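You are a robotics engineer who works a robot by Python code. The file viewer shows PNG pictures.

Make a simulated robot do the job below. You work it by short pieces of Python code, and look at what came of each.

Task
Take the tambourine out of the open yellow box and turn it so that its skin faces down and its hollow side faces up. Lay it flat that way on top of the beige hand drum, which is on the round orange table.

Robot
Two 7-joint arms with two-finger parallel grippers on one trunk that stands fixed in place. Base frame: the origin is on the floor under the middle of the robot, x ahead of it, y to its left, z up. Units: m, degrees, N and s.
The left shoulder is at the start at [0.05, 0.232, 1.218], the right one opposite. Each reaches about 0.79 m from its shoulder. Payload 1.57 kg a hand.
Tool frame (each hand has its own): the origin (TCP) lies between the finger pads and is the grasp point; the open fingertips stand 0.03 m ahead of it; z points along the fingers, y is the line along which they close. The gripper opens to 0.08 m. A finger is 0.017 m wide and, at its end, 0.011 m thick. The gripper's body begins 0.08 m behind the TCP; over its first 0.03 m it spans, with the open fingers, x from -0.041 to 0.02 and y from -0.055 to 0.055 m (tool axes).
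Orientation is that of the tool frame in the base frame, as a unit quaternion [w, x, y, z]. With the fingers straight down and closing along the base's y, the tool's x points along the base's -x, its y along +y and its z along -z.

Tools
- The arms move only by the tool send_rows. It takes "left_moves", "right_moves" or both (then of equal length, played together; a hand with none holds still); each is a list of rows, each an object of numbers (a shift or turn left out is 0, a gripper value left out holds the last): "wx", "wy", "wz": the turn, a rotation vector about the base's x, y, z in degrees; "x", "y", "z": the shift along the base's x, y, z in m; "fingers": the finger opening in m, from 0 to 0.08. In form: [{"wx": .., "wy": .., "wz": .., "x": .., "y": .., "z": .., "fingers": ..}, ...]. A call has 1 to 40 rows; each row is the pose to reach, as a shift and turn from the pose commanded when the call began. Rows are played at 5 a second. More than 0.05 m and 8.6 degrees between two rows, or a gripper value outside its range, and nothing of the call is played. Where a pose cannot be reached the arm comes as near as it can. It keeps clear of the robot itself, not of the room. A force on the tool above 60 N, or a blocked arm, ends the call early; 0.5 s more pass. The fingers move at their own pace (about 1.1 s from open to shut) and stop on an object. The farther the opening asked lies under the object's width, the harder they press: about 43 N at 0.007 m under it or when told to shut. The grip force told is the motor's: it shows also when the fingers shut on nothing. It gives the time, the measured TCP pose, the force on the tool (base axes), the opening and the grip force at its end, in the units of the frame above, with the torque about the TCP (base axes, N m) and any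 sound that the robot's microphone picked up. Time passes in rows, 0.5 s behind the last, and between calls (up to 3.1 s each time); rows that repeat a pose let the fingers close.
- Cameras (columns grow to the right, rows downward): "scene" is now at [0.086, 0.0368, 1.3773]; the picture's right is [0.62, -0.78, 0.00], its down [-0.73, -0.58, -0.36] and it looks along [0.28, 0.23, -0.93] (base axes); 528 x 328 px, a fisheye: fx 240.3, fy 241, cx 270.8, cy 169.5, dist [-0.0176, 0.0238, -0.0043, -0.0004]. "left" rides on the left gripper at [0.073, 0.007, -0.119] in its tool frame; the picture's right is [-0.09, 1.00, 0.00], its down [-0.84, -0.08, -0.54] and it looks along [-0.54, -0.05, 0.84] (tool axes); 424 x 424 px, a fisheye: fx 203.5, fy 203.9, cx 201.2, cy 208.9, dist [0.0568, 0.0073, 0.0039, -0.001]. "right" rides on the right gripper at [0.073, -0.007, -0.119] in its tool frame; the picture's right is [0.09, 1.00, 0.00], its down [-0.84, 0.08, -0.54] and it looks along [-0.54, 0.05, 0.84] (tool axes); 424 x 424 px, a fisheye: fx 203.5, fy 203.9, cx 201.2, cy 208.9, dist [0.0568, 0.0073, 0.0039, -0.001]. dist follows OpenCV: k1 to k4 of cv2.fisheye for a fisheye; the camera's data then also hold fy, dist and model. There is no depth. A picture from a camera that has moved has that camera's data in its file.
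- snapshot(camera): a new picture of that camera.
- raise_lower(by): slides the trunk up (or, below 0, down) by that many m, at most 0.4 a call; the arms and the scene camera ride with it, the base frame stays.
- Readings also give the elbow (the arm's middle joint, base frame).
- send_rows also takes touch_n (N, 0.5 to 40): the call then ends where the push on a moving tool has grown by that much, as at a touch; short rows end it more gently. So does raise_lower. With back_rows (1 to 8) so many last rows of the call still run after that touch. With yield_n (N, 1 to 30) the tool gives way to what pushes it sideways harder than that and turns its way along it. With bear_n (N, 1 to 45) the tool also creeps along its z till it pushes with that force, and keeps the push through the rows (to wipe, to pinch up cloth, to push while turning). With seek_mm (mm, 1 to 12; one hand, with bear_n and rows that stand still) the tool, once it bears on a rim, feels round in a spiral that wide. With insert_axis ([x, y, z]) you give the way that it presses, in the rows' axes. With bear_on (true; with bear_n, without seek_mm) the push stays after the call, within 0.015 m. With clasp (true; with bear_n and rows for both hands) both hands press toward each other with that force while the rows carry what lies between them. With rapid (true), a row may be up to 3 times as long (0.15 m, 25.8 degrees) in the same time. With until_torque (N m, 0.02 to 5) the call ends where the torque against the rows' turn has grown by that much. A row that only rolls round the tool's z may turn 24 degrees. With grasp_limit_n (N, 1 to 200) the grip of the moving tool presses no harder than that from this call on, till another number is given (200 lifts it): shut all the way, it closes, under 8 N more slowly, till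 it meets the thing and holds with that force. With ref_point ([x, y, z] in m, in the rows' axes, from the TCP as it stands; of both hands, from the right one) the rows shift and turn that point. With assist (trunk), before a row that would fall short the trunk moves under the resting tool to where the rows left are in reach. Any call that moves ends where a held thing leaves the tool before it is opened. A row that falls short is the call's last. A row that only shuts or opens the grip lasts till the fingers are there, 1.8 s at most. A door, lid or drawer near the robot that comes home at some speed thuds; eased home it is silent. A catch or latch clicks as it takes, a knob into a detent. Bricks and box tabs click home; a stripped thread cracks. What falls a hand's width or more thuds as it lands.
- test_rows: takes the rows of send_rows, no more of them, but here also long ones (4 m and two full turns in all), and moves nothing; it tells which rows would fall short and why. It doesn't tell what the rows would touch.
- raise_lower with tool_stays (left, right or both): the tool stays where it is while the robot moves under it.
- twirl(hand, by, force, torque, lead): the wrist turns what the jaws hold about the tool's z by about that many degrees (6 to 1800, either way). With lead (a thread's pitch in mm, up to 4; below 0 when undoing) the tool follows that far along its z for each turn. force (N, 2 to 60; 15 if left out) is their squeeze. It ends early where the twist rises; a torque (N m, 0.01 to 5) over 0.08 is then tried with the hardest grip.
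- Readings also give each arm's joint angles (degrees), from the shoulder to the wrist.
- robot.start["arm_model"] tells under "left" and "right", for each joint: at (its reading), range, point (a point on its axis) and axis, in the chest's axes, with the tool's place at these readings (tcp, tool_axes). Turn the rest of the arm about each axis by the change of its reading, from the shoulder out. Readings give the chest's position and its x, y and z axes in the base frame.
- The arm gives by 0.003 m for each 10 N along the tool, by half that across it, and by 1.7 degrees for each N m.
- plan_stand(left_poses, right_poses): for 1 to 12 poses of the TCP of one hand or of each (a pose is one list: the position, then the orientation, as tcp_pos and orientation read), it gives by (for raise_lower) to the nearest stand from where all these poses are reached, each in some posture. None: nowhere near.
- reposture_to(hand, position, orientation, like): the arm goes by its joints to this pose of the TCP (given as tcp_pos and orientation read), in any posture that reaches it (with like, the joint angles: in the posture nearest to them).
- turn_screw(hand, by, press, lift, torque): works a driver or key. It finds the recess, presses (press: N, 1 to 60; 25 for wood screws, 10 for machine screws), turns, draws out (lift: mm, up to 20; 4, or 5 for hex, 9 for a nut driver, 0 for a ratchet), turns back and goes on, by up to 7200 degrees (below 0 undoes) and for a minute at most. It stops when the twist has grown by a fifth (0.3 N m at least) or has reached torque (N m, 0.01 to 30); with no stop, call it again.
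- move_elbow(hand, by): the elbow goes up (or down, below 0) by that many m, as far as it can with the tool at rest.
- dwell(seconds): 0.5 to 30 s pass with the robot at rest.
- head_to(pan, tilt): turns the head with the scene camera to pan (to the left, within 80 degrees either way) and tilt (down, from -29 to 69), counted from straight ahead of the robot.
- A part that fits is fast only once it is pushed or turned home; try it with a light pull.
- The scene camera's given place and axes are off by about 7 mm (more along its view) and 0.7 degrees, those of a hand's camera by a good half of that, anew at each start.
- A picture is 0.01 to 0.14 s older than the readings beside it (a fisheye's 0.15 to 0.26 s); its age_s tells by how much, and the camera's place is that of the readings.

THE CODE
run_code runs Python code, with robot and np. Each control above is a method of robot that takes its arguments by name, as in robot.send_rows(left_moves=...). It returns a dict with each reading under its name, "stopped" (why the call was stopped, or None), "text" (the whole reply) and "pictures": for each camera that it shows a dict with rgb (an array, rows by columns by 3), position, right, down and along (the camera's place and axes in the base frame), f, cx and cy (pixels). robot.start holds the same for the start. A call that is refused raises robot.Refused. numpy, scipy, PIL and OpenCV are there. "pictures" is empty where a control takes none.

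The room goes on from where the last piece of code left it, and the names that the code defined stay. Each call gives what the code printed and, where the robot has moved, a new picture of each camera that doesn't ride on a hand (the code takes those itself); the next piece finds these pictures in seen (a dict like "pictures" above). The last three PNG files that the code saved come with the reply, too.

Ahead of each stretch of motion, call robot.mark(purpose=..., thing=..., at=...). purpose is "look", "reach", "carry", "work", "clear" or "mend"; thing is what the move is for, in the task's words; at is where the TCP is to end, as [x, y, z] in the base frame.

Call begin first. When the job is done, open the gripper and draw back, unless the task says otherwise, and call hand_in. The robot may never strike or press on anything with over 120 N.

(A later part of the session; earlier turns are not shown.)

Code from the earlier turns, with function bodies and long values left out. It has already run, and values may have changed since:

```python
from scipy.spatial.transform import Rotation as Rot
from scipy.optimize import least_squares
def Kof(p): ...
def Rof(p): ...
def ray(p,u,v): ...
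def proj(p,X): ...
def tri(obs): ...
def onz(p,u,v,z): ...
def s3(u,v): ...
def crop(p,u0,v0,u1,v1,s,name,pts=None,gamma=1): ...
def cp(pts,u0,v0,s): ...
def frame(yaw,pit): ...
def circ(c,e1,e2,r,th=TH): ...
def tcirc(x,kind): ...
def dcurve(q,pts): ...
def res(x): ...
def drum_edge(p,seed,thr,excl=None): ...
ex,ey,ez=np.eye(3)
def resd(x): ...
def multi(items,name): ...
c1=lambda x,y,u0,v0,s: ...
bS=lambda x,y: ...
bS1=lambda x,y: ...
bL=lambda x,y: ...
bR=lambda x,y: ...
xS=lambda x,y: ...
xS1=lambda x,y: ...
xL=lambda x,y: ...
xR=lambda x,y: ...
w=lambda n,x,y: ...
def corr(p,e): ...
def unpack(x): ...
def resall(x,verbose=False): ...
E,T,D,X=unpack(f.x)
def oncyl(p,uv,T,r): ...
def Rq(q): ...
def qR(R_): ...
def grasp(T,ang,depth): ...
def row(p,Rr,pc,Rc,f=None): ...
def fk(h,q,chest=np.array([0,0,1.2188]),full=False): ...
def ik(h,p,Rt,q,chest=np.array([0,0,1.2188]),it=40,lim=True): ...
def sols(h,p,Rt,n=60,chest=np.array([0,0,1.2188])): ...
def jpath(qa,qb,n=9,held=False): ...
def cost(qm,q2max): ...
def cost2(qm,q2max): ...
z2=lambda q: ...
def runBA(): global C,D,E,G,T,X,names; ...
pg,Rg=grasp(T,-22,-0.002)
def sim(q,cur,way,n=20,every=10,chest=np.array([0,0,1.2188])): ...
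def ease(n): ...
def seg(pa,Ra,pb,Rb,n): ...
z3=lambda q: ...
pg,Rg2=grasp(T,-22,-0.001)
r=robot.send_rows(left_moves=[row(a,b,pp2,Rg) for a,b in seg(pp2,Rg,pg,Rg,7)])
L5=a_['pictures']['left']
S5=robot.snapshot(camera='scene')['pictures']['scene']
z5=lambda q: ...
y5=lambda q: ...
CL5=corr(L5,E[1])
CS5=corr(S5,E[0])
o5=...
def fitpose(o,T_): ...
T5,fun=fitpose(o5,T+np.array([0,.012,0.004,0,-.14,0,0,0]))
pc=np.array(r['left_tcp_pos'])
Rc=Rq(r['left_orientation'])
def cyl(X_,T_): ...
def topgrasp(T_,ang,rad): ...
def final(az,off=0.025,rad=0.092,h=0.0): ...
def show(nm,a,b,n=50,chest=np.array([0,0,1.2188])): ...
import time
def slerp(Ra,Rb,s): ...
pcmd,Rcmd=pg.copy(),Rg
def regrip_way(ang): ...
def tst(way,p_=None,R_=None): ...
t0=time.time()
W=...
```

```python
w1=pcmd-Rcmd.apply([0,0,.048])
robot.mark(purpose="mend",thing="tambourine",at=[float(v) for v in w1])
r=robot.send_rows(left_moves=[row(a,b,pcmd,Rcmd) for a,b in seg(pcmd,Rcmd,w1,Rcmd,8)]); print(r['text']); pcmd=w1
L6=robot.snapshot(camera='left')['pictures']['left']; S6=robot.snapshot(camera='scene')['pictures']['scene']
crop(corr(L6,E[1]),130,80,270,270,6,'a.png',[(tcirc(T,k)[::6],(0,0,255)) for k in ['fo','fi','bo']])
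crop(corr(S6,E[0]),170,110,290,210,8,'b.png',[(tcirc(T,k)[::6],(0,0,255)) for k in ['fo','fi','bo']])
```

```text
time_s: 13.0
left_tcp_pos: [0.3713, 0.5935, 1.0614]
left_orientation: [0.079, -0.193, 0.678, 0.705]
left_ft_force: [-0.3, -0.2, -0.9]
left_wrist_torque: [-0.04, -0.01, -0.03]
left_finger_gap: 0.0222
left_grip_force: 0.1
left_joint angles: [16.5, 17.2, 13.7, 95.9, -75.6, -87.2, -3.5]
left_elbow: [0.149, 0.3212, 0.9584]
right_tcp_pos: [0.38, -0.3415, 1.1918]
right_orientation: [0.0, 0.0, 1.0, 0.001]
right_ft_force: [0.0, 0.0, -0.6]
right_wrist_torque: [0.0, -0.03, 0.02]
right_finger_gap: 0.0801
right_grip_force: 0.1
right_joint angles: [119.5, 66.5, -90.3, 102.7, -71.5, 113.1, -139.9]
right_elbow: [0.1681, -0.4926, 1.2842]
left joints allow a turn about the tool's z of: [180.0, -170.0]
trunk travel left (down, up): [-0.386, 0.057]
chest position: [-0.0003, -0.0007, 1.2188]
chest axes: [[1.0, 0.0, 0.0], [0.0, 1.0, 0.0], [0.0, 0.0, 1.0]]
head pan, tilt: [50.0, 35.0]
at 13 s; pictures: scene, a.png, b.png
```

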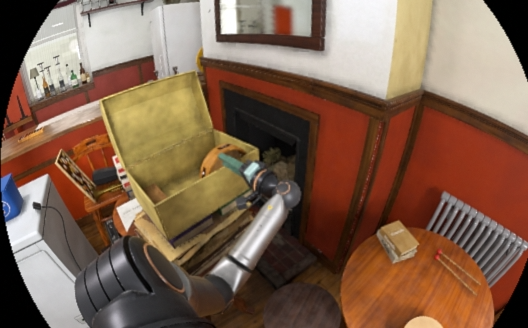

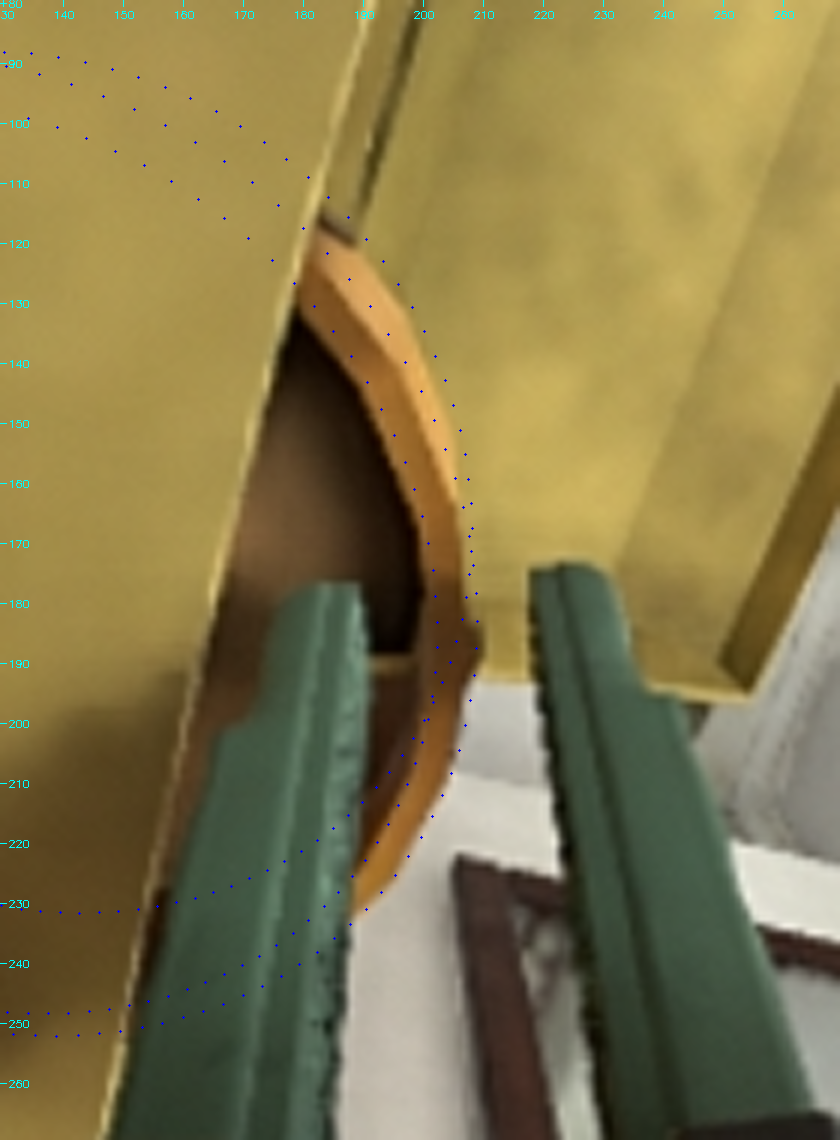

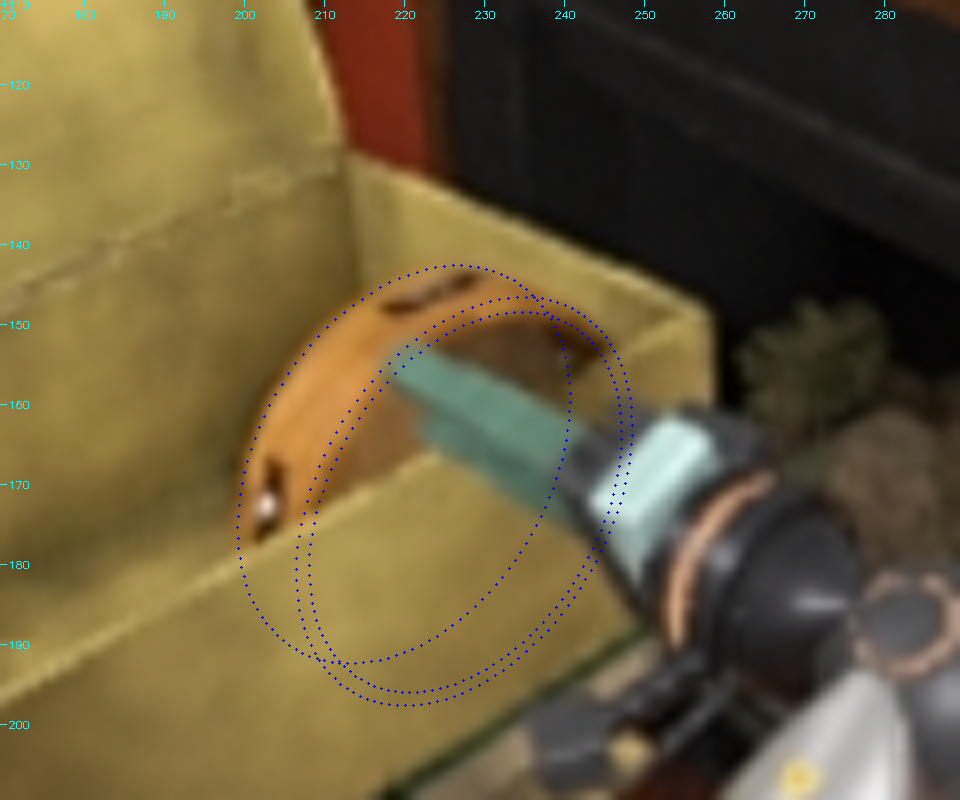

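```python
a4,b4=topgrasp(T,-22,0.091); a3,_=topgrasp(T,-22,0.145)
ctrl=pcmd+Rcmd.apply([0,0.065,0.0])
n=18; path=[]; 
for i,s in enumerate(ease(n)):
    p=(1-s)**2*pcmd+2*s*(1-s)*ctrl+s*s*a3; fo=0.022 if s<0.55 else 0.07
    path.append((p,slerp(Rcmd,b4,s),fo))
def clear(p,R_,fo):
    m=1;mw=1
    for x_ in(-.0085,.0085):
        for y_ in(-fo/2-.015,-fo/2,fo/2,fo/2+.015):
            for z_ in(.032,0,-.03):
                X_=p+R_.apply([x_,y_,z_]); _,rr_,d=cyl(X_,T)
                m=min(m,np.hypot(max(0,rr_-T[5]),max(0,-d,d-T[6]))); mw=min(mw,np.hypot(max(0,X_[2]-1.027),d+.015))
    return round(m,3),round(mw,3)
cl=[clear(*q) for q in path]; print(np.array(cl).T)
lr=[row(p,R_,pcmd,Rcmd,fo) for p,R_,fo in path]
t=robot.test_rows(left_moves=lr)['text']; print(t)
if t.startswith('every') and np.min(np.array(cl)[:,0])>0.012:
    robot.mark(purpose="reach",thing="tambourine",at=[float(v) for v in a4])
    r=robot.send_rows(left_moves=lr); print(r['text']); pcmd,Rcmd=a3,b4; print(a3,qR(b4))
    L7=robot.snapshot(camera='left')['pictures']['left']
    crop(corr(L7,E[1]),60,0,360,330,4,'a.png',[(tcirc(T,k)[::6],(0,0,255)) for k in ['fo','bo']])
```

```text
[[0.016 0.016 0.017 0.017 0.018 0.018 0.019 0.02  0.021 0.033 0.032 0.031
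  0.03  0.029 0.028 0.027 0.027 0.027]
 [0.008 0.01  0.013 0.017 0.022 0.026 0.031 0.035 0.039 0.04  0.044 0.047
  0.049 0.051 0.053 0.055 0.056 0.056]]
every row is in reach
time_s: 17.1
left_tcp_pos: [0.3388, 0.6572, 1.1163]
left_orientation: [0.188, -0.084, 0.978, 0.018]
left_ft_force: [-1.4, -0.1, 0.0]
left_wrist_torque: [0.03, -0.02, 0.03]
left_finger_gap: 0.0698
left_grip_force: 0.1
left_joint angles: [83.1, 27.9, 66.3, 79.1, -54.1, -114.2, -83.2]
left_elbow: [0.301, 0.3847, 1.1936]
right_tcp_pos: [0.3799, -0.3414, 1.1919]
right_orientation: [0.0, 0.0, 1.0, 0.001]
right_ft_force: [-0.7, -0.1, -0.5]
right_wrist_torque: [-0.01, 0.01, 0.02]
right_finger_gap: 0.0801
right_grip_force: 0.0
right_joint angles: [119.5, 66.5, -90.3, 102.7, -71.5, 113.1, -139.9]
right_elbow: [0.1681, -0.4926, 1.2842]
left joints allow a turn about the tool's z of: [90.0, -260.0]
trunk travel left (down, up): [-0.386, 0.057]
chest position: [-0.0004, -0.0006, 1.2188]
chest axes: [[1.0, 0.0, 0.0001], [0.0, 1.0, -0.0001], [-0.0001, 0.0001, 1.0]]
head pan, tilt: [50.0, 35.0]
[0.3382 0.6574 1.1157] [0.19015127105671611, -0.08143470410022279, 0.9782434851566878, 0.015829302957539933]
at 17 s; pictures: scene, a.png
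```

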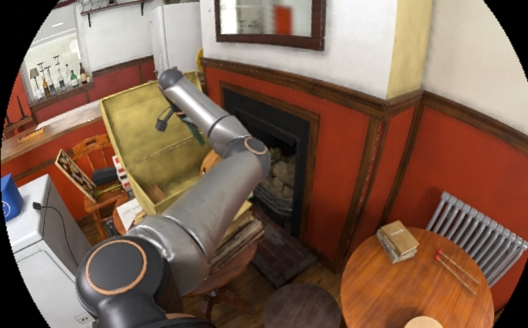

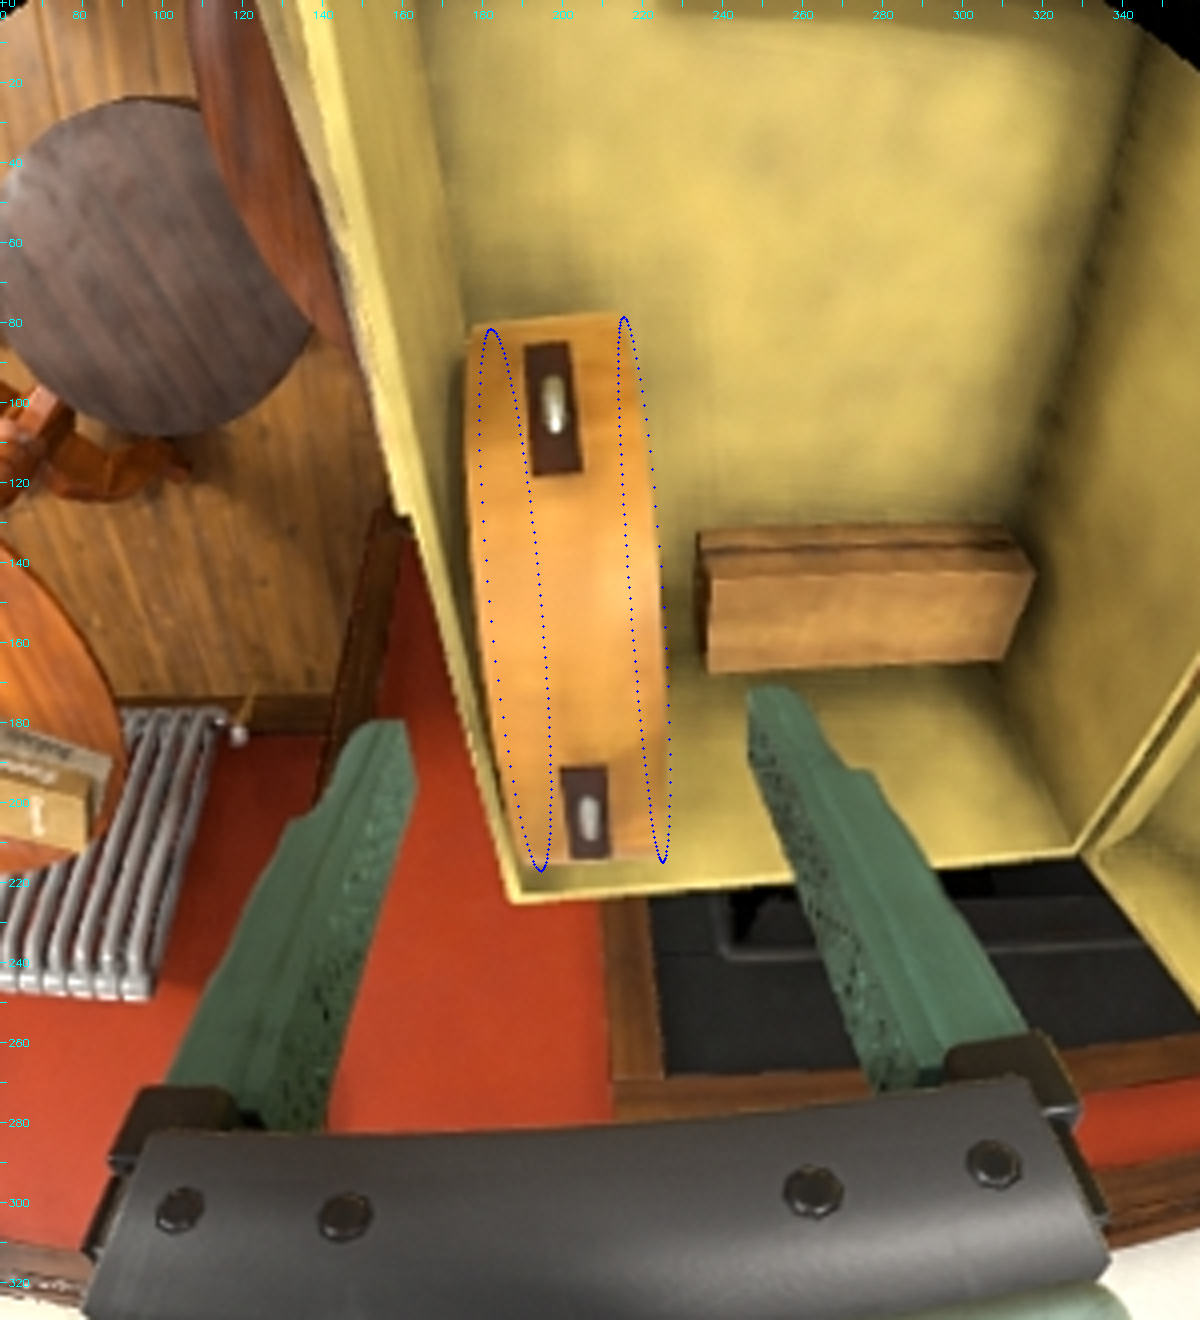

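```python
CL7=corr(L7,E[1]); z7=lambda x,y:c1(x,y,60,0,4)
fr_=[oncyl(CL7,z7(*q),T,T[5]) for q in [(465,400),(468,500),(477,600),(490,700),(505,790)]]
bk_=[oncyl(CL7,z7(*q),T,T[5]) for q in [(640,400),(654,500),(664,600),(668,700),(668,790)]]
print(np.array(fr_).T,np.array(bk_).T,sep='\n')
mid=(fr_[3][1]+bk_[3][1])/2; print(mid-T[6]/2)
pG=a4+b4.apply([0,mid-T[6]/2-0.0005,0])
robot.mark(purpose="reach",thing="tambourine",at=[float(v) for v in pG])
r=robot.send_rows(left_moves=[row(a,b,pcmd,Rcmd,0.06) for a,b in seg(pcmd,Rcmd,pG,Rcmd,6)]); print(r['text']); pcmd=pG
L8=robot.snapshot(camera='left')['pictures']['left']
crop(corr(L8,E[1]),60,0,360,330,4,'a.png',[(tcirc(T,k)[::6],(0,0,255)) for k in ['fo','bo']])
```

```text
[[-73.8829 -54.5712 -39.3042 -24.0236  -7.0493]
 [ -0.0035  -0.0032  -0.0028  -0.0025  -0.0025]]
[[-70.0699 -51.9477 -37.0291 -21.7561  -4.2426]
 [  0.0391   0.0396   0.04     0.0397   0.0394]]
-0.001255354703641888
time_s: 18.5
left_tcp_pos: [0.358, 0.6575, 1.0674]
left_orientation: [0.187, -0.084, 0.979, 0.018]
left_ft_force: [0.0, 0.0, 0.3]
left_wrist_torque: [-0.06, 0.0, -0.02]
left_finger_gap: 0.0596
left_grip_force: 0.0
left_joint angles: [86.0, 23.4, 78.2, 77.9, -61.4, -101.5, -85.9]
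left_elbow: [0.3151, 0.3651, 1.201]
right_tcp_pos: [0.3799, -0.3415, 1.1919]
right_orientation: [0.0, 0.0, 1.0, 0.001]
right_ft_force: [0.8, 0.6, 0.0]
right_wrist_torque: [-0.01, 0.02, 0.03]
right_finger_gap: 0.0801
right_grip_force: 0.1
right_joint angles: [119.5, 66.5, -90.3, 102.7, -71.5, 113.1, -139.9]
right_elbow: [0.1681, -0.4926, 1.2842]
left joints allow a turn about the tool's z of: [100.0, -260.0]
trunk travel left (down, up): [-0.386, 0.057]
chest position: [-0.0003, -0.0007, 1.2186]
chest axes: [[1.0, 0.0, 0.0], [0.0, 1.0, 0.0], [0.0, 0.0, 1.0]]
head pan, tilt: [50.0, 35.0]
at 19 s; pictures: scene, a.png
```

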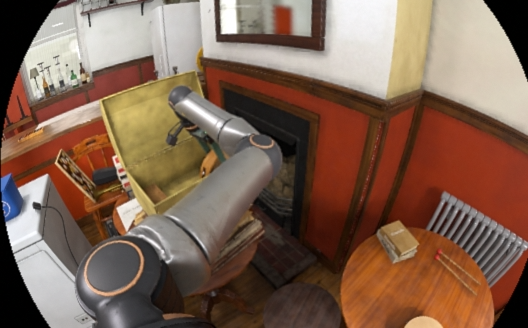

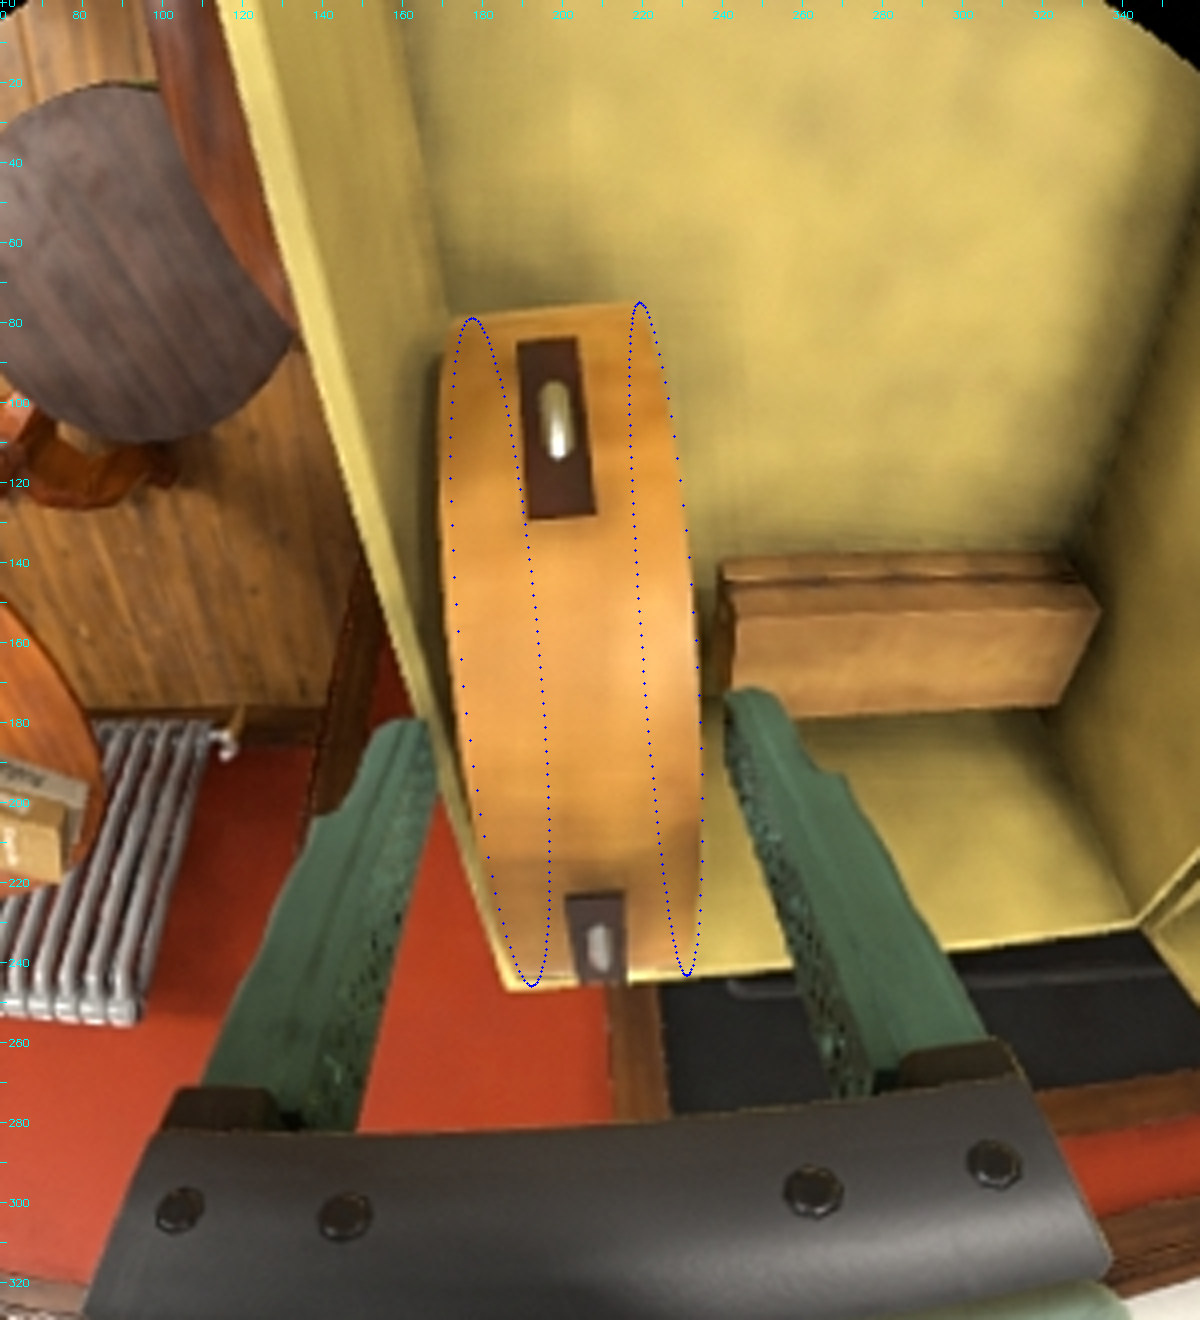

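```python
r=robot.send_rows(left_moves=[dict(fingers=0.0)]); print(r['text'])
L9=robot.snapshot(camera='left')['pictures']['left']
crop(corr(L9,E[1]),60,0,360,330,4,'a.png',[(tcirc(T,k)[::6],(0,0,255)) for k in ['fo','bo']])
pl=pcmd+[0,0,.17]
print(tst([(pl,Rcmd)]))
for az in [-65,-72,-80,-90]:
    pf,Rf=final(az)
    for dz in [0.06,0.12]:
        w_=[(pl,Rcmd),(np.array([0.42,0.42,1.2]),slerp(Rcmd,Rf,.3)),(pf+[0,0,dz+.04],Rf),(pf+[0,0,dz-.015],Rf),(pf+[0,0,dz]-Rf.apply([0,0,.06]),Rf)]
        print(az,dz,tst(w_)[:150])
```

```text
time_s: 19.6
left_tcp_pos: [0.358, 0.6575, 1.0675]
left_orientation: [0.187, -0.084, 0.979, 0.018]
left_ft_force: [-0.2, 0.0, 0.7]
left_mean force: [0.1, 0.14, -0.13]
left_wrist_torque: [-0.01, -0.01, -0.01]
left_finger_gap: 0.0412
left_grip_force: 42.9
left_joint angles: [85.9, 23.4, 78.2, 77.9, -61.3, -101.5, -85.9]
left_elbow: [0.3151, 0.3651, 1.201]
right_tcp_pos: [0.38, -0.3414, 1.1918]
right_orientation: [0.0, 0.0, 1.0, 0.001]
right_ft_force: [0.3, -0.2, -0.2]
right_mean force: [-0.12, 0.18, 0.01]
right_wrist_torque: [0.0, 0.01, 0.06]
right_finger_gap: 0.0801
right_grip_force: 0.0
right_joint angles: [119.5, 66.5, -90.3, 102.7, -71.5, 113.1, -139.9]
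right_elbow: [0.1681, -0.4926, 1.2842]
left joints allow a turn about the tool's z of: [100.0, -260.0]
trunk travel left (down, up): [-0.386, 0.057]
chest position: [-0.0003, -0.0007, 1.2186]
chest axes: [[1.0, 0.0, 0.0], [0.0, 1.0, 0.0], [0.0, 0.0, 1.0]]
head pan, tilt: [50.0, 35.0]
every row is in reach
-65 0.06 left hand would fall short: row 3, 4, 5 (row 3: joint 2, 3 at its end (1 is at the shoulder); short by 0.162 m and 18.0 degrees; another posture of th
-65 0.12 left hand would fall short: row 3, 4, 5 (row 3: joint 2, 3 at its end (1 is at the shoulder); short by 0.164 m and 20.0 degrees; another posture of th
-72 0.06 left hand would fall short: row 3, 4 (row 3: joint 2, 3 at its end (1 is at the shoulder); short by 0.11 m and 13.0 degrees; another posture of the ar
-72 0.12 left hand would fall short: row 3, 4, 5 (row 3: joint 2, 3 at its end (1 is at the shoulder); short by 0.127 m and 16.0 degrees; another posture of th
-80 0.06 every row is in reach
-80 0.12 left hand would fall short: row 3 (row 3: joint 2, 3 at its end (1 is at the shoulder); short by 0.056 m and 7.0 degrees; another posture of the arm r
-90 0.06 left hand would fall short: row 4, 5 (row 4: the arm is stretched; short by 0.055 m and 0.0 degrees; the last pose is in reach with the trunk moved by
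-90 0.12 every row is in reach
at 20 s; pictures: scene, a.png
```

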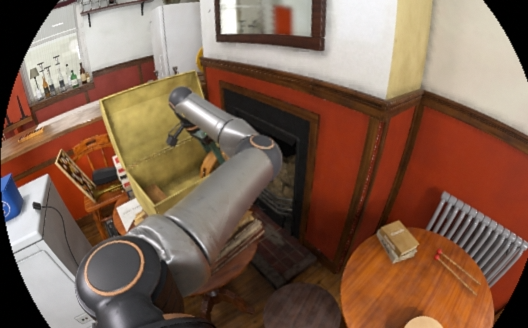

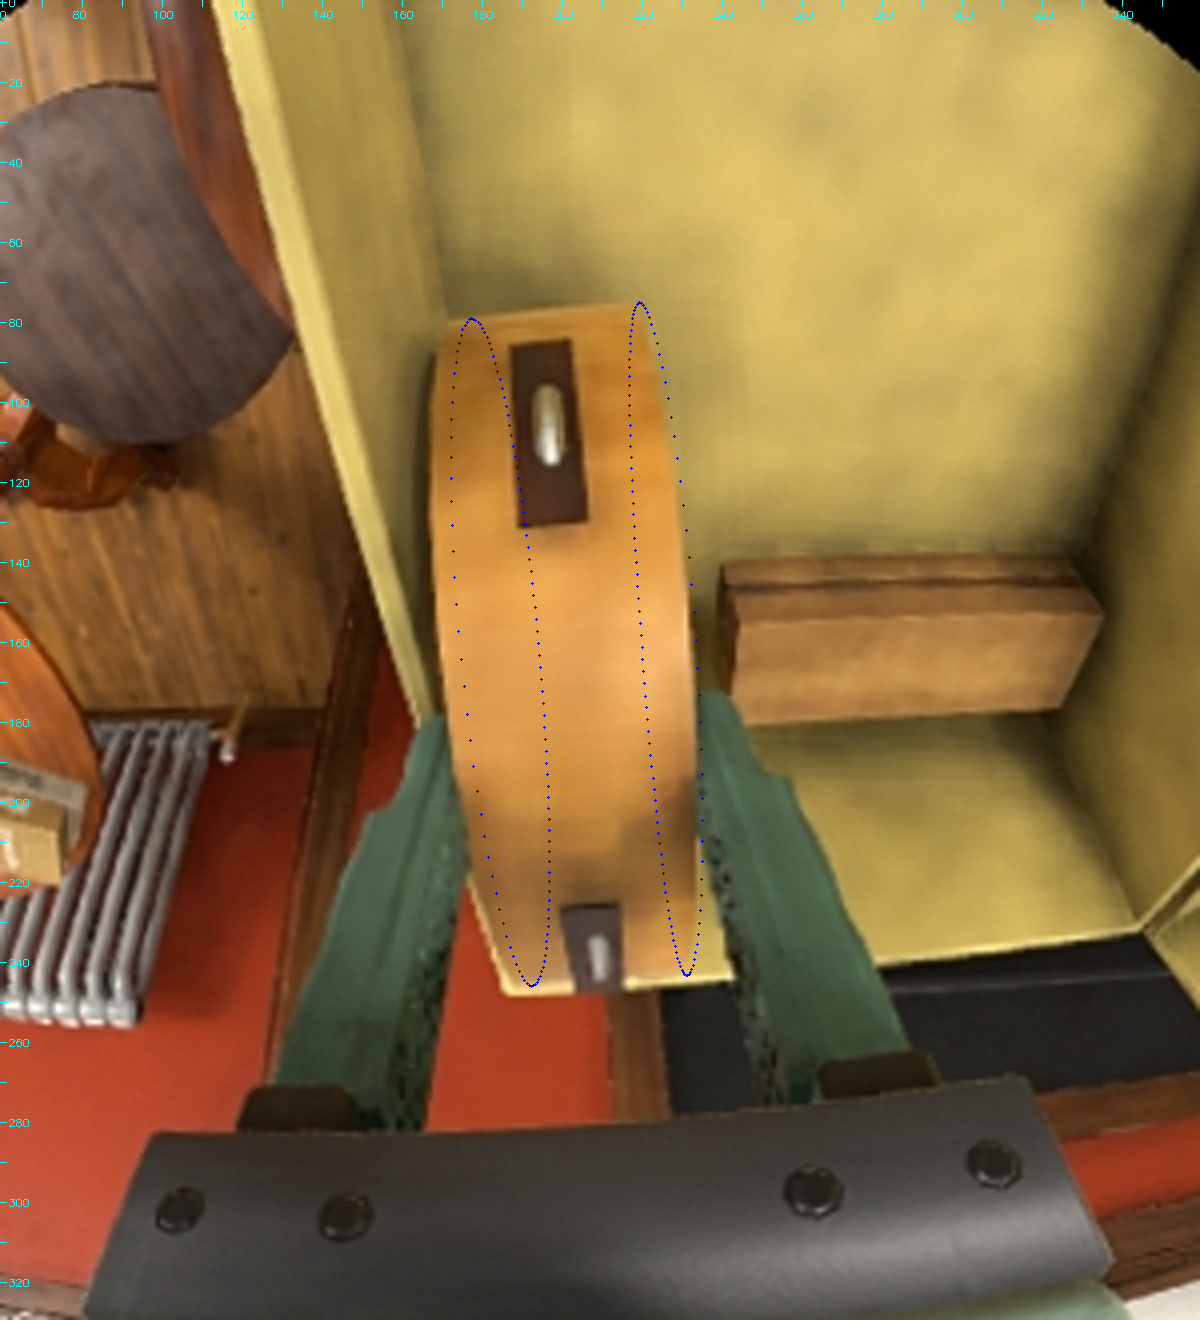

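```python
qc=np.array(r['left_joint angles']); ql=sim(qc,(pcmd,Rcmd),[(pl,Rcmd)],10,10)
for az,dz in [(-80,.05),(-85,.09),(-90,.12),(-90,.15),(-95,.17),(-100,.22)]:
    pf,Rf=final(az); show(f'{az} {dz}',pf,Rf,40,np.array([0,0,1.2188-dz]))
pf,Rf=final(-55); qf,e=ik('left',pf+[0,0,.06],Rf,[10,-8,0,48,102,-59,-37]); jpath(ql,qf)
```

```text
[ 107.   29.   59.   61.  -70. -113.  -76.] 0.0 [0.28 0.39 1.3 ]
-80 0.05 [ 0.4966 -0.0091  0.7707]
   [ 42. -16.  72.  27.  24. -92. -39.] [0.25 0.17 0.96]
   [ 38. -15.  55.  28.  40. -90. -36.] [0.24 0.17 0.95]
   [ 54. -15. 125.  27. -27. -92. -51.] [0.28 0.17 0.99]
   [ 57. -11. 147.  27. -47. -89. -55.] [0.29 0.19 1.  ]
   [ 33.  -8.  21.  27.  73. -83. -31.] [0.23 0.2  0.93]
   [ 32.  -4.   1.  27.  92. -79. -31.] [0.22 0.21 0.93]
   [  57.    4. -147.   27. -113.  -74.  -58.] [0.29 0.24 0.99]
   [ 35.   4. -34.  27. 128. -71. -34.] [0.23 0.24 0.94]
   [  57.    5. -143.   28. -117.  -73.  -58.] [0.29 0.24 0.99]
   [  52.    8. -118.   27. -143.  -68.  -54.] [0.28 0.26 0.98]
   [ 41.   9. -68.  27. 164. -66. -41.] [0.25 0.26 0.95]
   [  50.    9. -110.   27. -151.  -67.  -52.] [0.27 0.26 0.98]
   [  48.   10.  -98.   27. -164.  -66.  -49.] [0.27 0.26 0.97]
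-85 0.09 [ 0.5067 -0.0078  0.7707]
   [ 44. -18.  65.  33.  27. -98. -32.] [0.25 0.16 0.93]
   [ 60. -17. 124.  33. -30. -98. -48.] [0.29 0.16 0.98]
   [ 41. -16.  51.  33.  40. -96. -29.] [0.25 0.17 0.92]
   [ 64. -12. 147.  33. -52. -93. -53.] [0.3  0.18 0.99]
   [ 35.  -9.  19.  33.  71. -88. -23.] [0.23 0.19 0.9 ]
   [ 34.  -4.   1.  33.  89. -83. -23.] [0.23 0.21 0.9 ]
   [  64.    6. -147.   33. -117.  -75.  -55.] [0.31 0.25 0.99]
   [ 39.   8. -42.  33. 133. -71. -27.] [0.24 0.26 0.91]
   [  58.   12. -117.   33. -148.  -68.  -48.] [0.29 0.27 0.97]
   [ 46.  12. -72.  33. 164. -67. -35.] [0.26 0.28 0.93]
   [  55.   13. -105.   33. -161.  -67.  -45.] [0.29 0.28 0.96]
-90 0.12 [ 0.5169 -0.0073  0.7707]
   [  48.  -15.   59.   29.   30. -100.  -28.] [0.27 0.17 0.91]
   [ 63. -15. 123.  29. -32. -99. -43.] [0.3  0.17 0.96]
   [ 45. -13.  47.  29.  42. -98. -25.] [0.27 0.18 0.9 ]
   [ 67. -11. 147.  29. -56. -95. -47.] [0.31 0.19 0.97]
   [ 41.  -3.   2.  29.  87. -88. -21.] [0.26 0.21 0.89]
   [  67.    5. -146.   29. -123.  -79.  -47.] [0.31 0.25 0.97]
   [ 45.   7. -47.  29. 136. -76. -25.] [0.27 0.26 0.9 ]
   [  61.   10. -115.   29. -155.  -74.  -41.] [0.3  0.26 0.95]
   [  59.   11. -106.   29. -164.  -73.  -39.] [0.3  0.27 0.94]
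   [ 51.  11. -74.  29. 164. -73. -31.] [0.28 0.27 0.92]
-90 0.15 [ 0.5169 -0.0073  0.7707]
   [  46.  -20.   55.   42.   34. -105.  -21.] [0.26 0.14 0.88]
   [  69.  -20.  125.   43.  -34. -105.  -45.] [0.31 0.14 0.96]
   [  43.  -19.   46.   43.   42. -103.  -18.] [0.25 0.15 0.87]
   [  75.  -15.  147.   42.  -55. -100.  -50.] [0.32 0.17 0.98]
   [ 38. -10.  18.  42.  70. -95. -12.] [0.24 0.19 0.85]
   [ 37.  -4.   2.  42.  86. -88. -11.] [0.24 0.21 0.84]
   [  74.   10. -143.   43. -125.  -74.  -50.] [0.33 0.27 0.97]
   [ 44.  13. -50.  42. 138. -70. -18.] [0.26 0.28 0.87]
   [  66.   16. -113.   42. -155.  -67.  -41.] [0.31 0.3  0.94]
   [  63.   17. -105.   42. -164.  -66.  -38.] [0.3  0.3  0.93]
   [ 52.  17. -75.  42. 164. -66. -27.] [0.28 0.3  0.9 ]
-95 0.17 [ 0.5271 -0.0078  0.7707]
   [  69.  -16.  123.   31.  -36. -104.  -38.] [0.31 0.17 0.94]
   [  51.  -15.   53.   31.   35. -104.  -20.] [0.28 0.17 0.88]
   [  50.  -14.   43.   31.   44. -103.  -18.] [0.28 0.18 0.87]
   [  74.  -12.  147.   31.  -59. -100.  -43.] [0.32 0.18 0.95]
   [ 46.  -7.  15.  31.  72. -96. -14.] [0.27 0.2  0.86]
   [ 45.  -4.   3.  31.  85. -93. -13.] [0.27 0.21 0.86]
   [  72.    7. -139.   31. -133.  -80.  -41.] [0.33 0.26 0.94]
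   [ 51.   9. -53.  31. 140. -79. -19.] [0.29 0.26 0.88]
   [  65.   11. -108.   31. -164.  -76.  -34.] [0.31 0.27 0.92]
   [ 57.  12. -77.  31. 164. -76. -25.] [0.3  0.27 0.89]
-100 0.22 [ 0.5372 -0.0091  0.7707]
   [  74.  -15.  123.   28.  -38. -107.  -32.] [0.32 0.17 0.91]
   [  57.  -13.   46.   28.   40. -107.  -15.] [0.3  0.18 0.85]
   [  56.  -12.   39.   28.   47. -105.  -13.] [0.3  0.18 0.85]
   [  78.  -11.  147.   28.  -62. -103.  -36.] [0.33 0.19 0.92]
   [  53.   -7.   15.   28.   72. -100.  -10.] [0.3  0.2  0.84]
   [ 53.  -4.   2.  28.  84. -97. -10.] [0.3  0.21 0.84]
   [  76.    7. -133.   28. -141.  -85.  -32.] [0.33 0.25 0.91]
   [  75.    8. -127.   28. -148.  -84.  -31.] [0.33 0.25 0.91]
   [ 58.   8. -54.  28. 140. -85. -15.] [0.31 0.26 0.85]
   [  71.    9. -110.   28. -164.  -82.  -27.] [0.33 0.26 0.9 ]
   [ 64.  10. -78.  28. 164. -82. -20.] [0.31 0.26 0.87]
[ 107.   29.   59.   61.  -70. -113.  -76.] tcp [0.358 0.659 1.236] z [ 0.37  0.06 -0.93] y [-0.17  0.99  0.  ] elb [0.28 0.39 1.3 ]
[  94.   24.   51.   63.  -49. -105.  -69.] tcp [0.449 0.651 1.224] z [ 0.44  0.23 -0.87] y [-0.11  0.97  0.2 ] elb [0.31 0.37 1.25]
[ 80.  19.  43.  65. -29. -97. -62.] tcp [0.545 0.606 1.188] z [ 0.56  0.26 -0.78] y [-0.01  0.95  0.31] elb [0.32 0.34 1.19]
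[ 67.  15.  35.  66.  -8. -89. -55.] tcp [0.625 0.52  1.124] z [ 0.68  0.13 -0.72] y [0.13 0.95 0.3 ] elb [0.32 0.32 1.12]
[ 53.  10.  27.  68.  12. -81. -49.] tcp [0.665 0.403 1.038] z [ 0.73 -0.12 -0.67] y [0.29 0.94 0.15] elb [0.29 0.29 1.06]
[ 40.   5.  19.  69.  33. -73. -42.] tcp [0.656 0.272 0.952] z [ 0.69 -0.42 -0.59] y [ 0.43  0.9  -0.13] elb [0.25 0.26 1.  ]
[ 26.   0.  11.  71.  53. -65. -35.] tcp [0.604 0.148 0.885] z [ 0.61 -0.67 -0.43] y [ 0.45  0.73 -0.51] elb [0.2  0.24 0.96]
[ 12.  -4.   3.  73.  74. -57. -28.] tcp [0.529 0.045 0.847] z [ 0.55 -0.81 -0.21] y [ 0.31  0.43 -0.85] elb [0.13 0.21 0.94]
[ -1.  -9.  -5.  74.  95. -49. -21.] tcp [ 0.45  -0.028  0.831] z [ 0.57 -0.82  0.  ] y [ 0. -0. -1.] elb [0.06 0.18 0.93]
at 20 s; pictures: none, as the robot has not moved
```

```python
pf,Rf=final(-86)
robot.mark(purpose="carry",thing="tambourine",at=[float(v) for v in pf])
pl=pcmd+[0,0.002,.168]
r=robot.send_rows(left_moves=[row(a,b,pcmd,Rcmd) for a,b in seg(pcmd,Rcmd,pl,Rcmd,10)]); print(r['text']); pcmd=pl
L10=robot.snapshot(camera='left')['pictures']['left']; S10=robot.snapshot(camera='scene')['pictures']['scene']
crop(L10,60,0,360,330,4,'a.png'); crop(S10,90,0,330,260,4,'b.png')
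```

```text
time_s: 21.9
left_tcp_pos: [0.3589, 0.6597, 1.2338]
left_orientation: [0.189, -0.083, 0.978, 0.017]
left_ft_force: [-1.6, 0.7, -2.1]
left_wrist_torque: [-0.03, 0.05, 0.01]
left_finger_gap: 0.0412
left_grip_force: 42.1
left_joint angles: [115.8, 25.7, 69.8, 61.0, -84.5, -104.3, -77.5]
left_elbow: [0.282, 0.3767, 1.335]
right_tcp_pos: [0.38, -0.3413, 1.1919]
right_orientation: [0.0, 0.0, 1.0, 0.001]
right_ft_force: [0.1, -0.1, 0.4]
right_wrist_torque: [0.05, -0.01, 0.01]
right_finger_gap: 0.0801
right_grip_force: 0.1
right_joint angles: [119.5, 66.5, -90.4, 102.8, -71.5, 113.0, -139.9]
right_elbow: [0.1658, -0.4942, 1.2859]
left joints allow a turn about the tool's z of: [90.0, -250.0]
trunk travel left (down, up): [-0.386, 0.057]
chest position: [-0.0003, -0.0005, 1.2192]
chest axes: [[1.0, 0.0, 0.0], [0.0, 1.0, -0.0002], [0.0, 0.0002, 1.0]]
head pan, tilt: [50.0, 35.0]
at 22 s; pictures: scene, a.png, b.png
```

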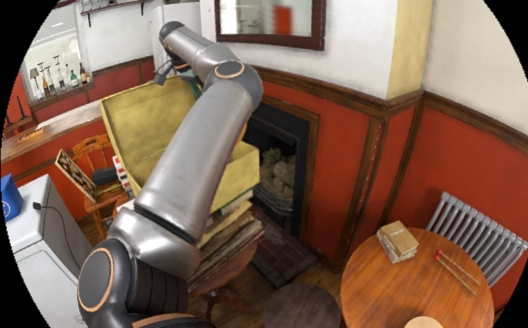

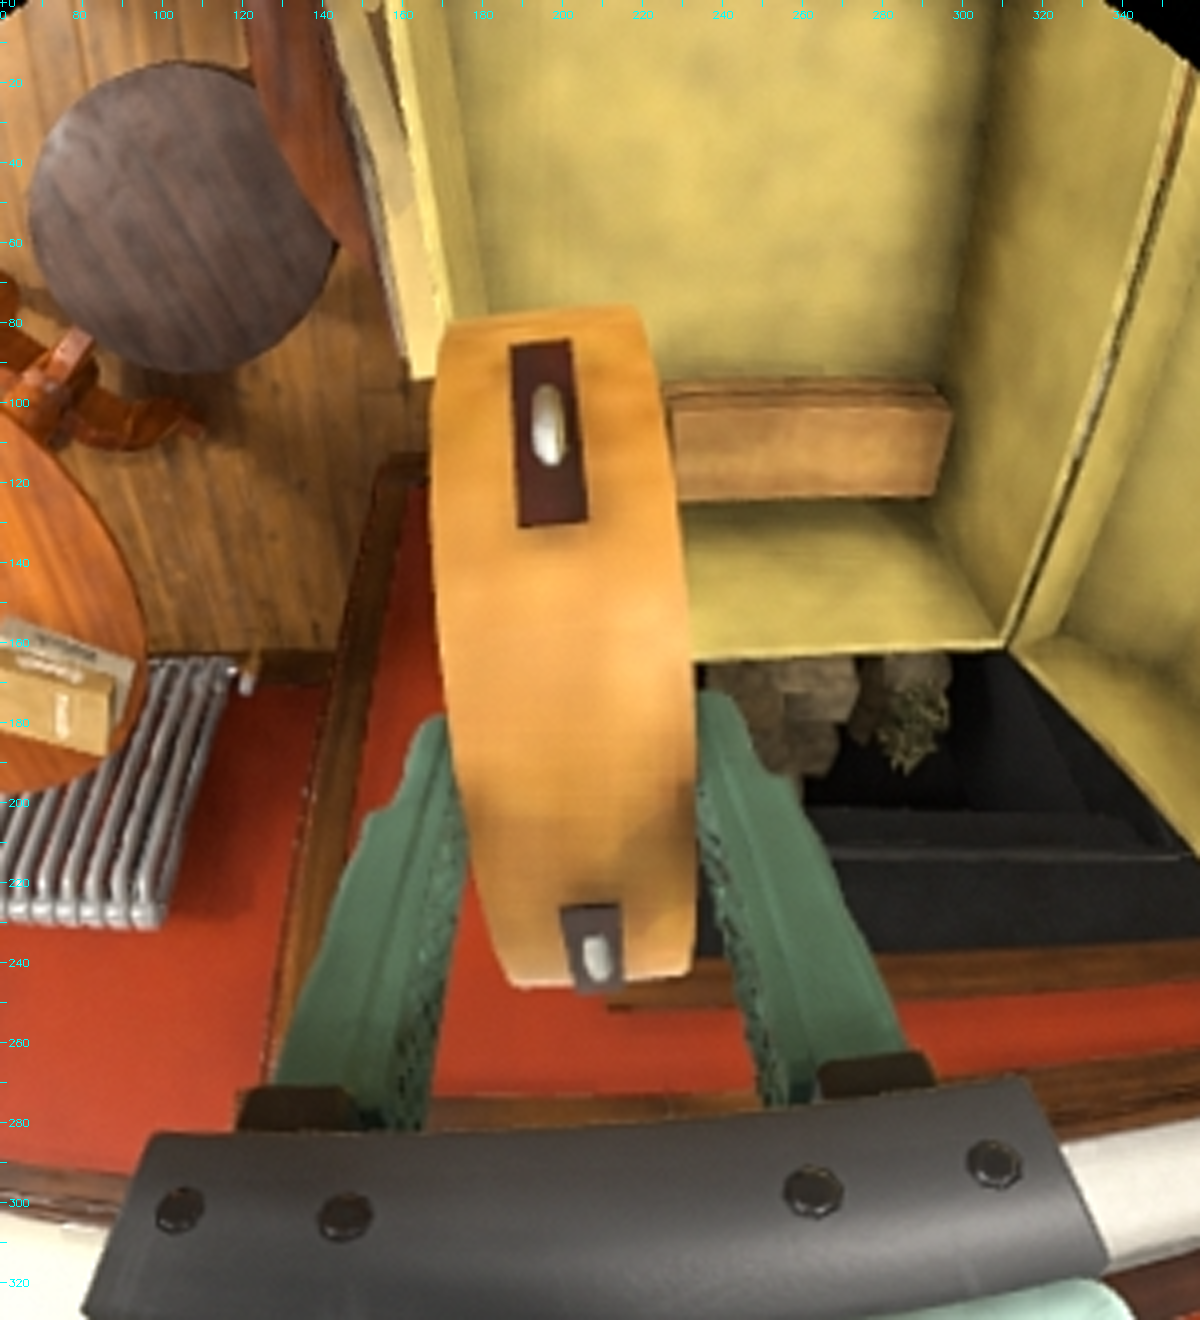

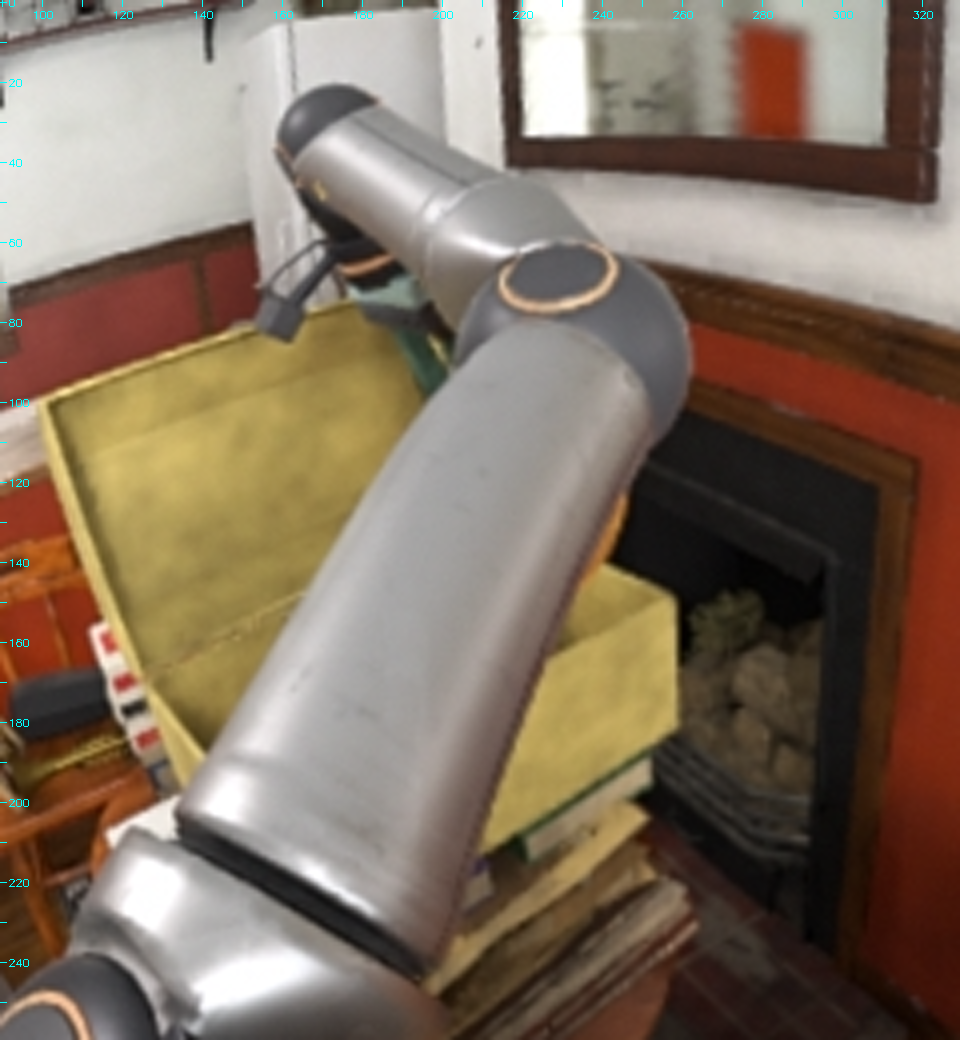

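```python
qc=np.array(r['left_joint angles'])
pf,Rf=final(-86,off=0.026,rad=0.091); pa=pf+[0,0,.135]
def bez(P_,s): return (1-s)**3*P_[0]+3*s*(1-s)**2*P_[1]+3*s*s*(1-s)*P_[2]+s**3*P_[3]
P_=[pcmd,pcmd+[0.04,-0.25,0.0],pa+[-0.02,0.2,0.06],pa]
n=30; path=[(bez(P_,s),slerp(Rcmd,Rf,s)) for s in ease(n)]
q=qc.copy()
for i,(p,R_) in enumerate(path):
    q,e=ik('left',p,R_,q); M=R_.as_matrix(); c=p+M[:,2]*.091
    rim=np.concatenate([circ(c+M[:,1]*d,M[:,0],M[:,2],0.095) for d in(-.021,.021)])
    PP=fk('left',q,full=True)[2]
    if i%2: print(np.round(q),round(e,3),np.round(p,2),'low',np.round(rim[rim[:,2].argmin()],3),'wrist',np.round(PP[5],2),'elb',np.round(PP[3],2))
lr=[row(p,R_,pcmd,Rcmd) for p,R_ in path]
print(np.linalg.norm(np.diff([p for p,_ in path],axis=0),axis=1).max())
print(robot.test_rows(left_moves=lr+[row(pf+[0,0,.085],Rf,pcmd,Rcmd),row(pf+[0,0.06,.095],Rf,pcmd,Rcmd),row(pf+[0,0.0,.095],Rf,pcmd,Rcmd),row(pf+[0,0.12,.16],Rf,pcmd,Rcmd)])['text'])
```

```text
[ 116.   25.   70.   62.  -85. -105.  -78.] 0.0 [0.36 0.65 1.23] low [0.391 0.674 1.054] wrist [0.28 0.64 1.43] elb [0.28 0.37 1.34]
[ 115.   21.   71.   66.  -86. -108.  -78.] 0.0 [0.36 0.62 1.23] low [0.396 0.637 1.051] wrist [0.29 0.63 1.43] elb [0.29 0.36 1.34]
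[ 114.   16.   73.   72.  -87. -113.  -78.] 0.0 [0.37 0.58 1.23] low [0.404 0.58  1.044] wrist [0.3  0.61 1.42] elb [0.3  0.33 1.34]
[ 114.   10.   77.   80.  -90. -115.  -78.] 0.0 [0.38 0.53 1.21] low [0.416 0.507 1.031] wrist [0.31 0.58 1.4 ] elb [0.31 0.3  1.34]
[ 114.    2.   85.   87.  -94. -115.  -77.] 0.0 [0.4  0.47 1.19] low [0.429 0.423 1.012] wrist [0.33 0.55 1.37] elb [0.32 0.26 1.34]
[ 114.   -5.   94.   94.  -93. -115.  -76.] 0.0 [0.41 0.41 1.15] low [0.443 0.333 0.988] wrist [0.35 0.51 1.33] elb [0.32 0.23 1.34]
[ 111.  -11.  103.   99.  -87. -115.  -73.] 0.0 [0.43 0.34 1.11] low [0.459 0.24  0.961] wrist [0.37 0.47 1.27] elb [0.32 0.19 1.32]
[ 107.  -16.  113.  101.  -79. -114.  -71.] 0.0 [0.45 0.27 1.07] low [0.472 0.15  0.934] wrist [0.4  0.43 1.2 ] elb [0.33 0.17 1.3 ]
[ 103.  -19.  123.   97.  -71. -112.  -68.] 0.0 [0.47 0.21 1.03] low [0.485 0.066 0.911] wrist [0.42 0.39 1.13] elb [0.33 0.15 1.27]
[  98.  -19.  132.   90.  -64. -110.  -66.] 0.0 [0.48 0.15 0.99] low [ 0.495 -0.009  0.893] wrist [0.45 0.34 1.07] elb [0.33 0.15 1.24]
[  92.  -19.  139.   81.  -59. -107.  -63.] 0.0 [0.49 0.1  0.95] low [ 0.502 -0.073  0.883] wrist [0.46 0.3  1.01] elb [0.33 0.15 1.21]
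[  86.  -18.  143.   70.  -56. -104.  -61.] 0.0 [0.5  0.06 0.93] low [ 0.505 -0.124  0.88 ] wrist [0.48 0.26 0.96] elb [0.33 0.15 1.18]
[  81.  -18.  146.   60.  -54. -101.  -58.] 0.0 [0.51 0.02 0.92] low [ 0.507 -0.162  0.881] wrist [0.49 0.23 0.93] elb [0.33 0.15 1.16]
[  76.  -17.  147.   52.  -52. -100.  -56.] 0.0 [0.51 0.   0.91] low [ 0.508 -0.185  0.883] wrist [0.49 0.21 0.91] elb [0.32 0.16 1.14]
[ 75. -17. 147.  49. -52. -99. -55.] 0.0 [ 0.51 -0.01  0.91] low [ 0.42  -0.105  0.885] wrist [0.49 0.2  0.91] elb [0.32 0.16 1.13]
0.041038528073879796
every row is in reach
at 22 s; pictures: scene
```

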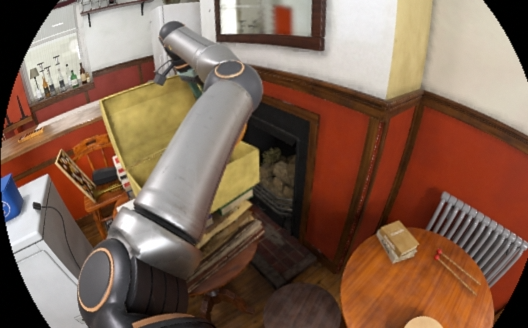

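```python
P_=[pcmd,pcmd+[0.08,-0.25,0.0],pa+[0.0,0.2,0.06],pa]
n=26; path=[(bez(P_,s),slerp(Rcmd,Rf,s)) for s in ease(n)]
lr=[row(p,R_,pcmd,Rcmd) for p,R_ in path]
print(np.linalg.norm(np.diff([p for p,_ in path],axis=0),axis=1).max())
t=robot.test_rows(left_moves=lr+[row(pf+[0,0,.085],Rf,pcmd,Rcmd)])['text']; print(t)
if t.startswith('every'):
    robot.mark(purpose="carry",thing="tambourine",at=[float(v) for v in pf])
    r=robot.send_rows(left_moves=lr); print(r['text']); pcmd,Rcmd=pa,Rf; print(pa,qR(Rf))
    L11=robot.snapshot(camera='left')['pictures']['left']; R11=robot.snapshot(camera='right')['pictures']['right']
    dc=[(circ(D[:3],ex,ey,D[3])[::8],(0,0,255))]
    crop(corr(L11,E[1]),0,0,424,424,3,'a.png',dc); crop(corr(R11,E[2]),150,60,400,300,4,'b.png',dc)
```

```text
0.04720517470754254
every row is in reach
time_s: 27.6
left_tcp_pos: [0.5099, -0.0092, 0.9062]
left_orientation: [0.024, -0.025, 0.707, -0.706]
left_ft_force: [0.2, -0.6, -2.5]
left_wrist_torque: [0.16, -0.01, 0.02]
left_finger_gap: 0.0412
left_grip_force: 42.4
left_joint angles: [74.4, -17.9, 144.6, 48.8, -49.5, -99.8, -53.7]
left_elbow: [0.319, 0.1537, 1.1255]
right_tcp_pos: [0.3801, -0.3415, 1.1918]
right_orientation: [0.0, 0.0, 1.0, 0.001]
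right_ft_force: [0.5, 0.5, 0.2]
right_wrist_torque: [-0.02, -0.02, -0.02]
right_finger_gap: 0.0801
right_grip_force: 0.2
right_joint angles: [119.5, 66.6, -90.4, 102.9, -71.6, 112.9, -139.9]
right_elbow: [0.1658, -0.4942, 1.2859]
left joints allow a turn about the tool's z of: [120.0, -220.0]
trunk travel left (down, up): [-0.386, 0.057]
chest position: [-0.0007, 0.0004, 1.2194]
chest axes: [[1.0, 0.0, -0.0001], [0.0, 1.0, 0.0001], [0.0001, -0.0001, 1.0]]
head pan, tilt: [50.0, 35.0]
[ 0.5087 -0.0076  0.9057] [0.02467767077833597, -0.02467767077833597, 0.7066760308408345, -0.7066760308408345]
at 28 s; pictures: scene, a.png, b.png
```

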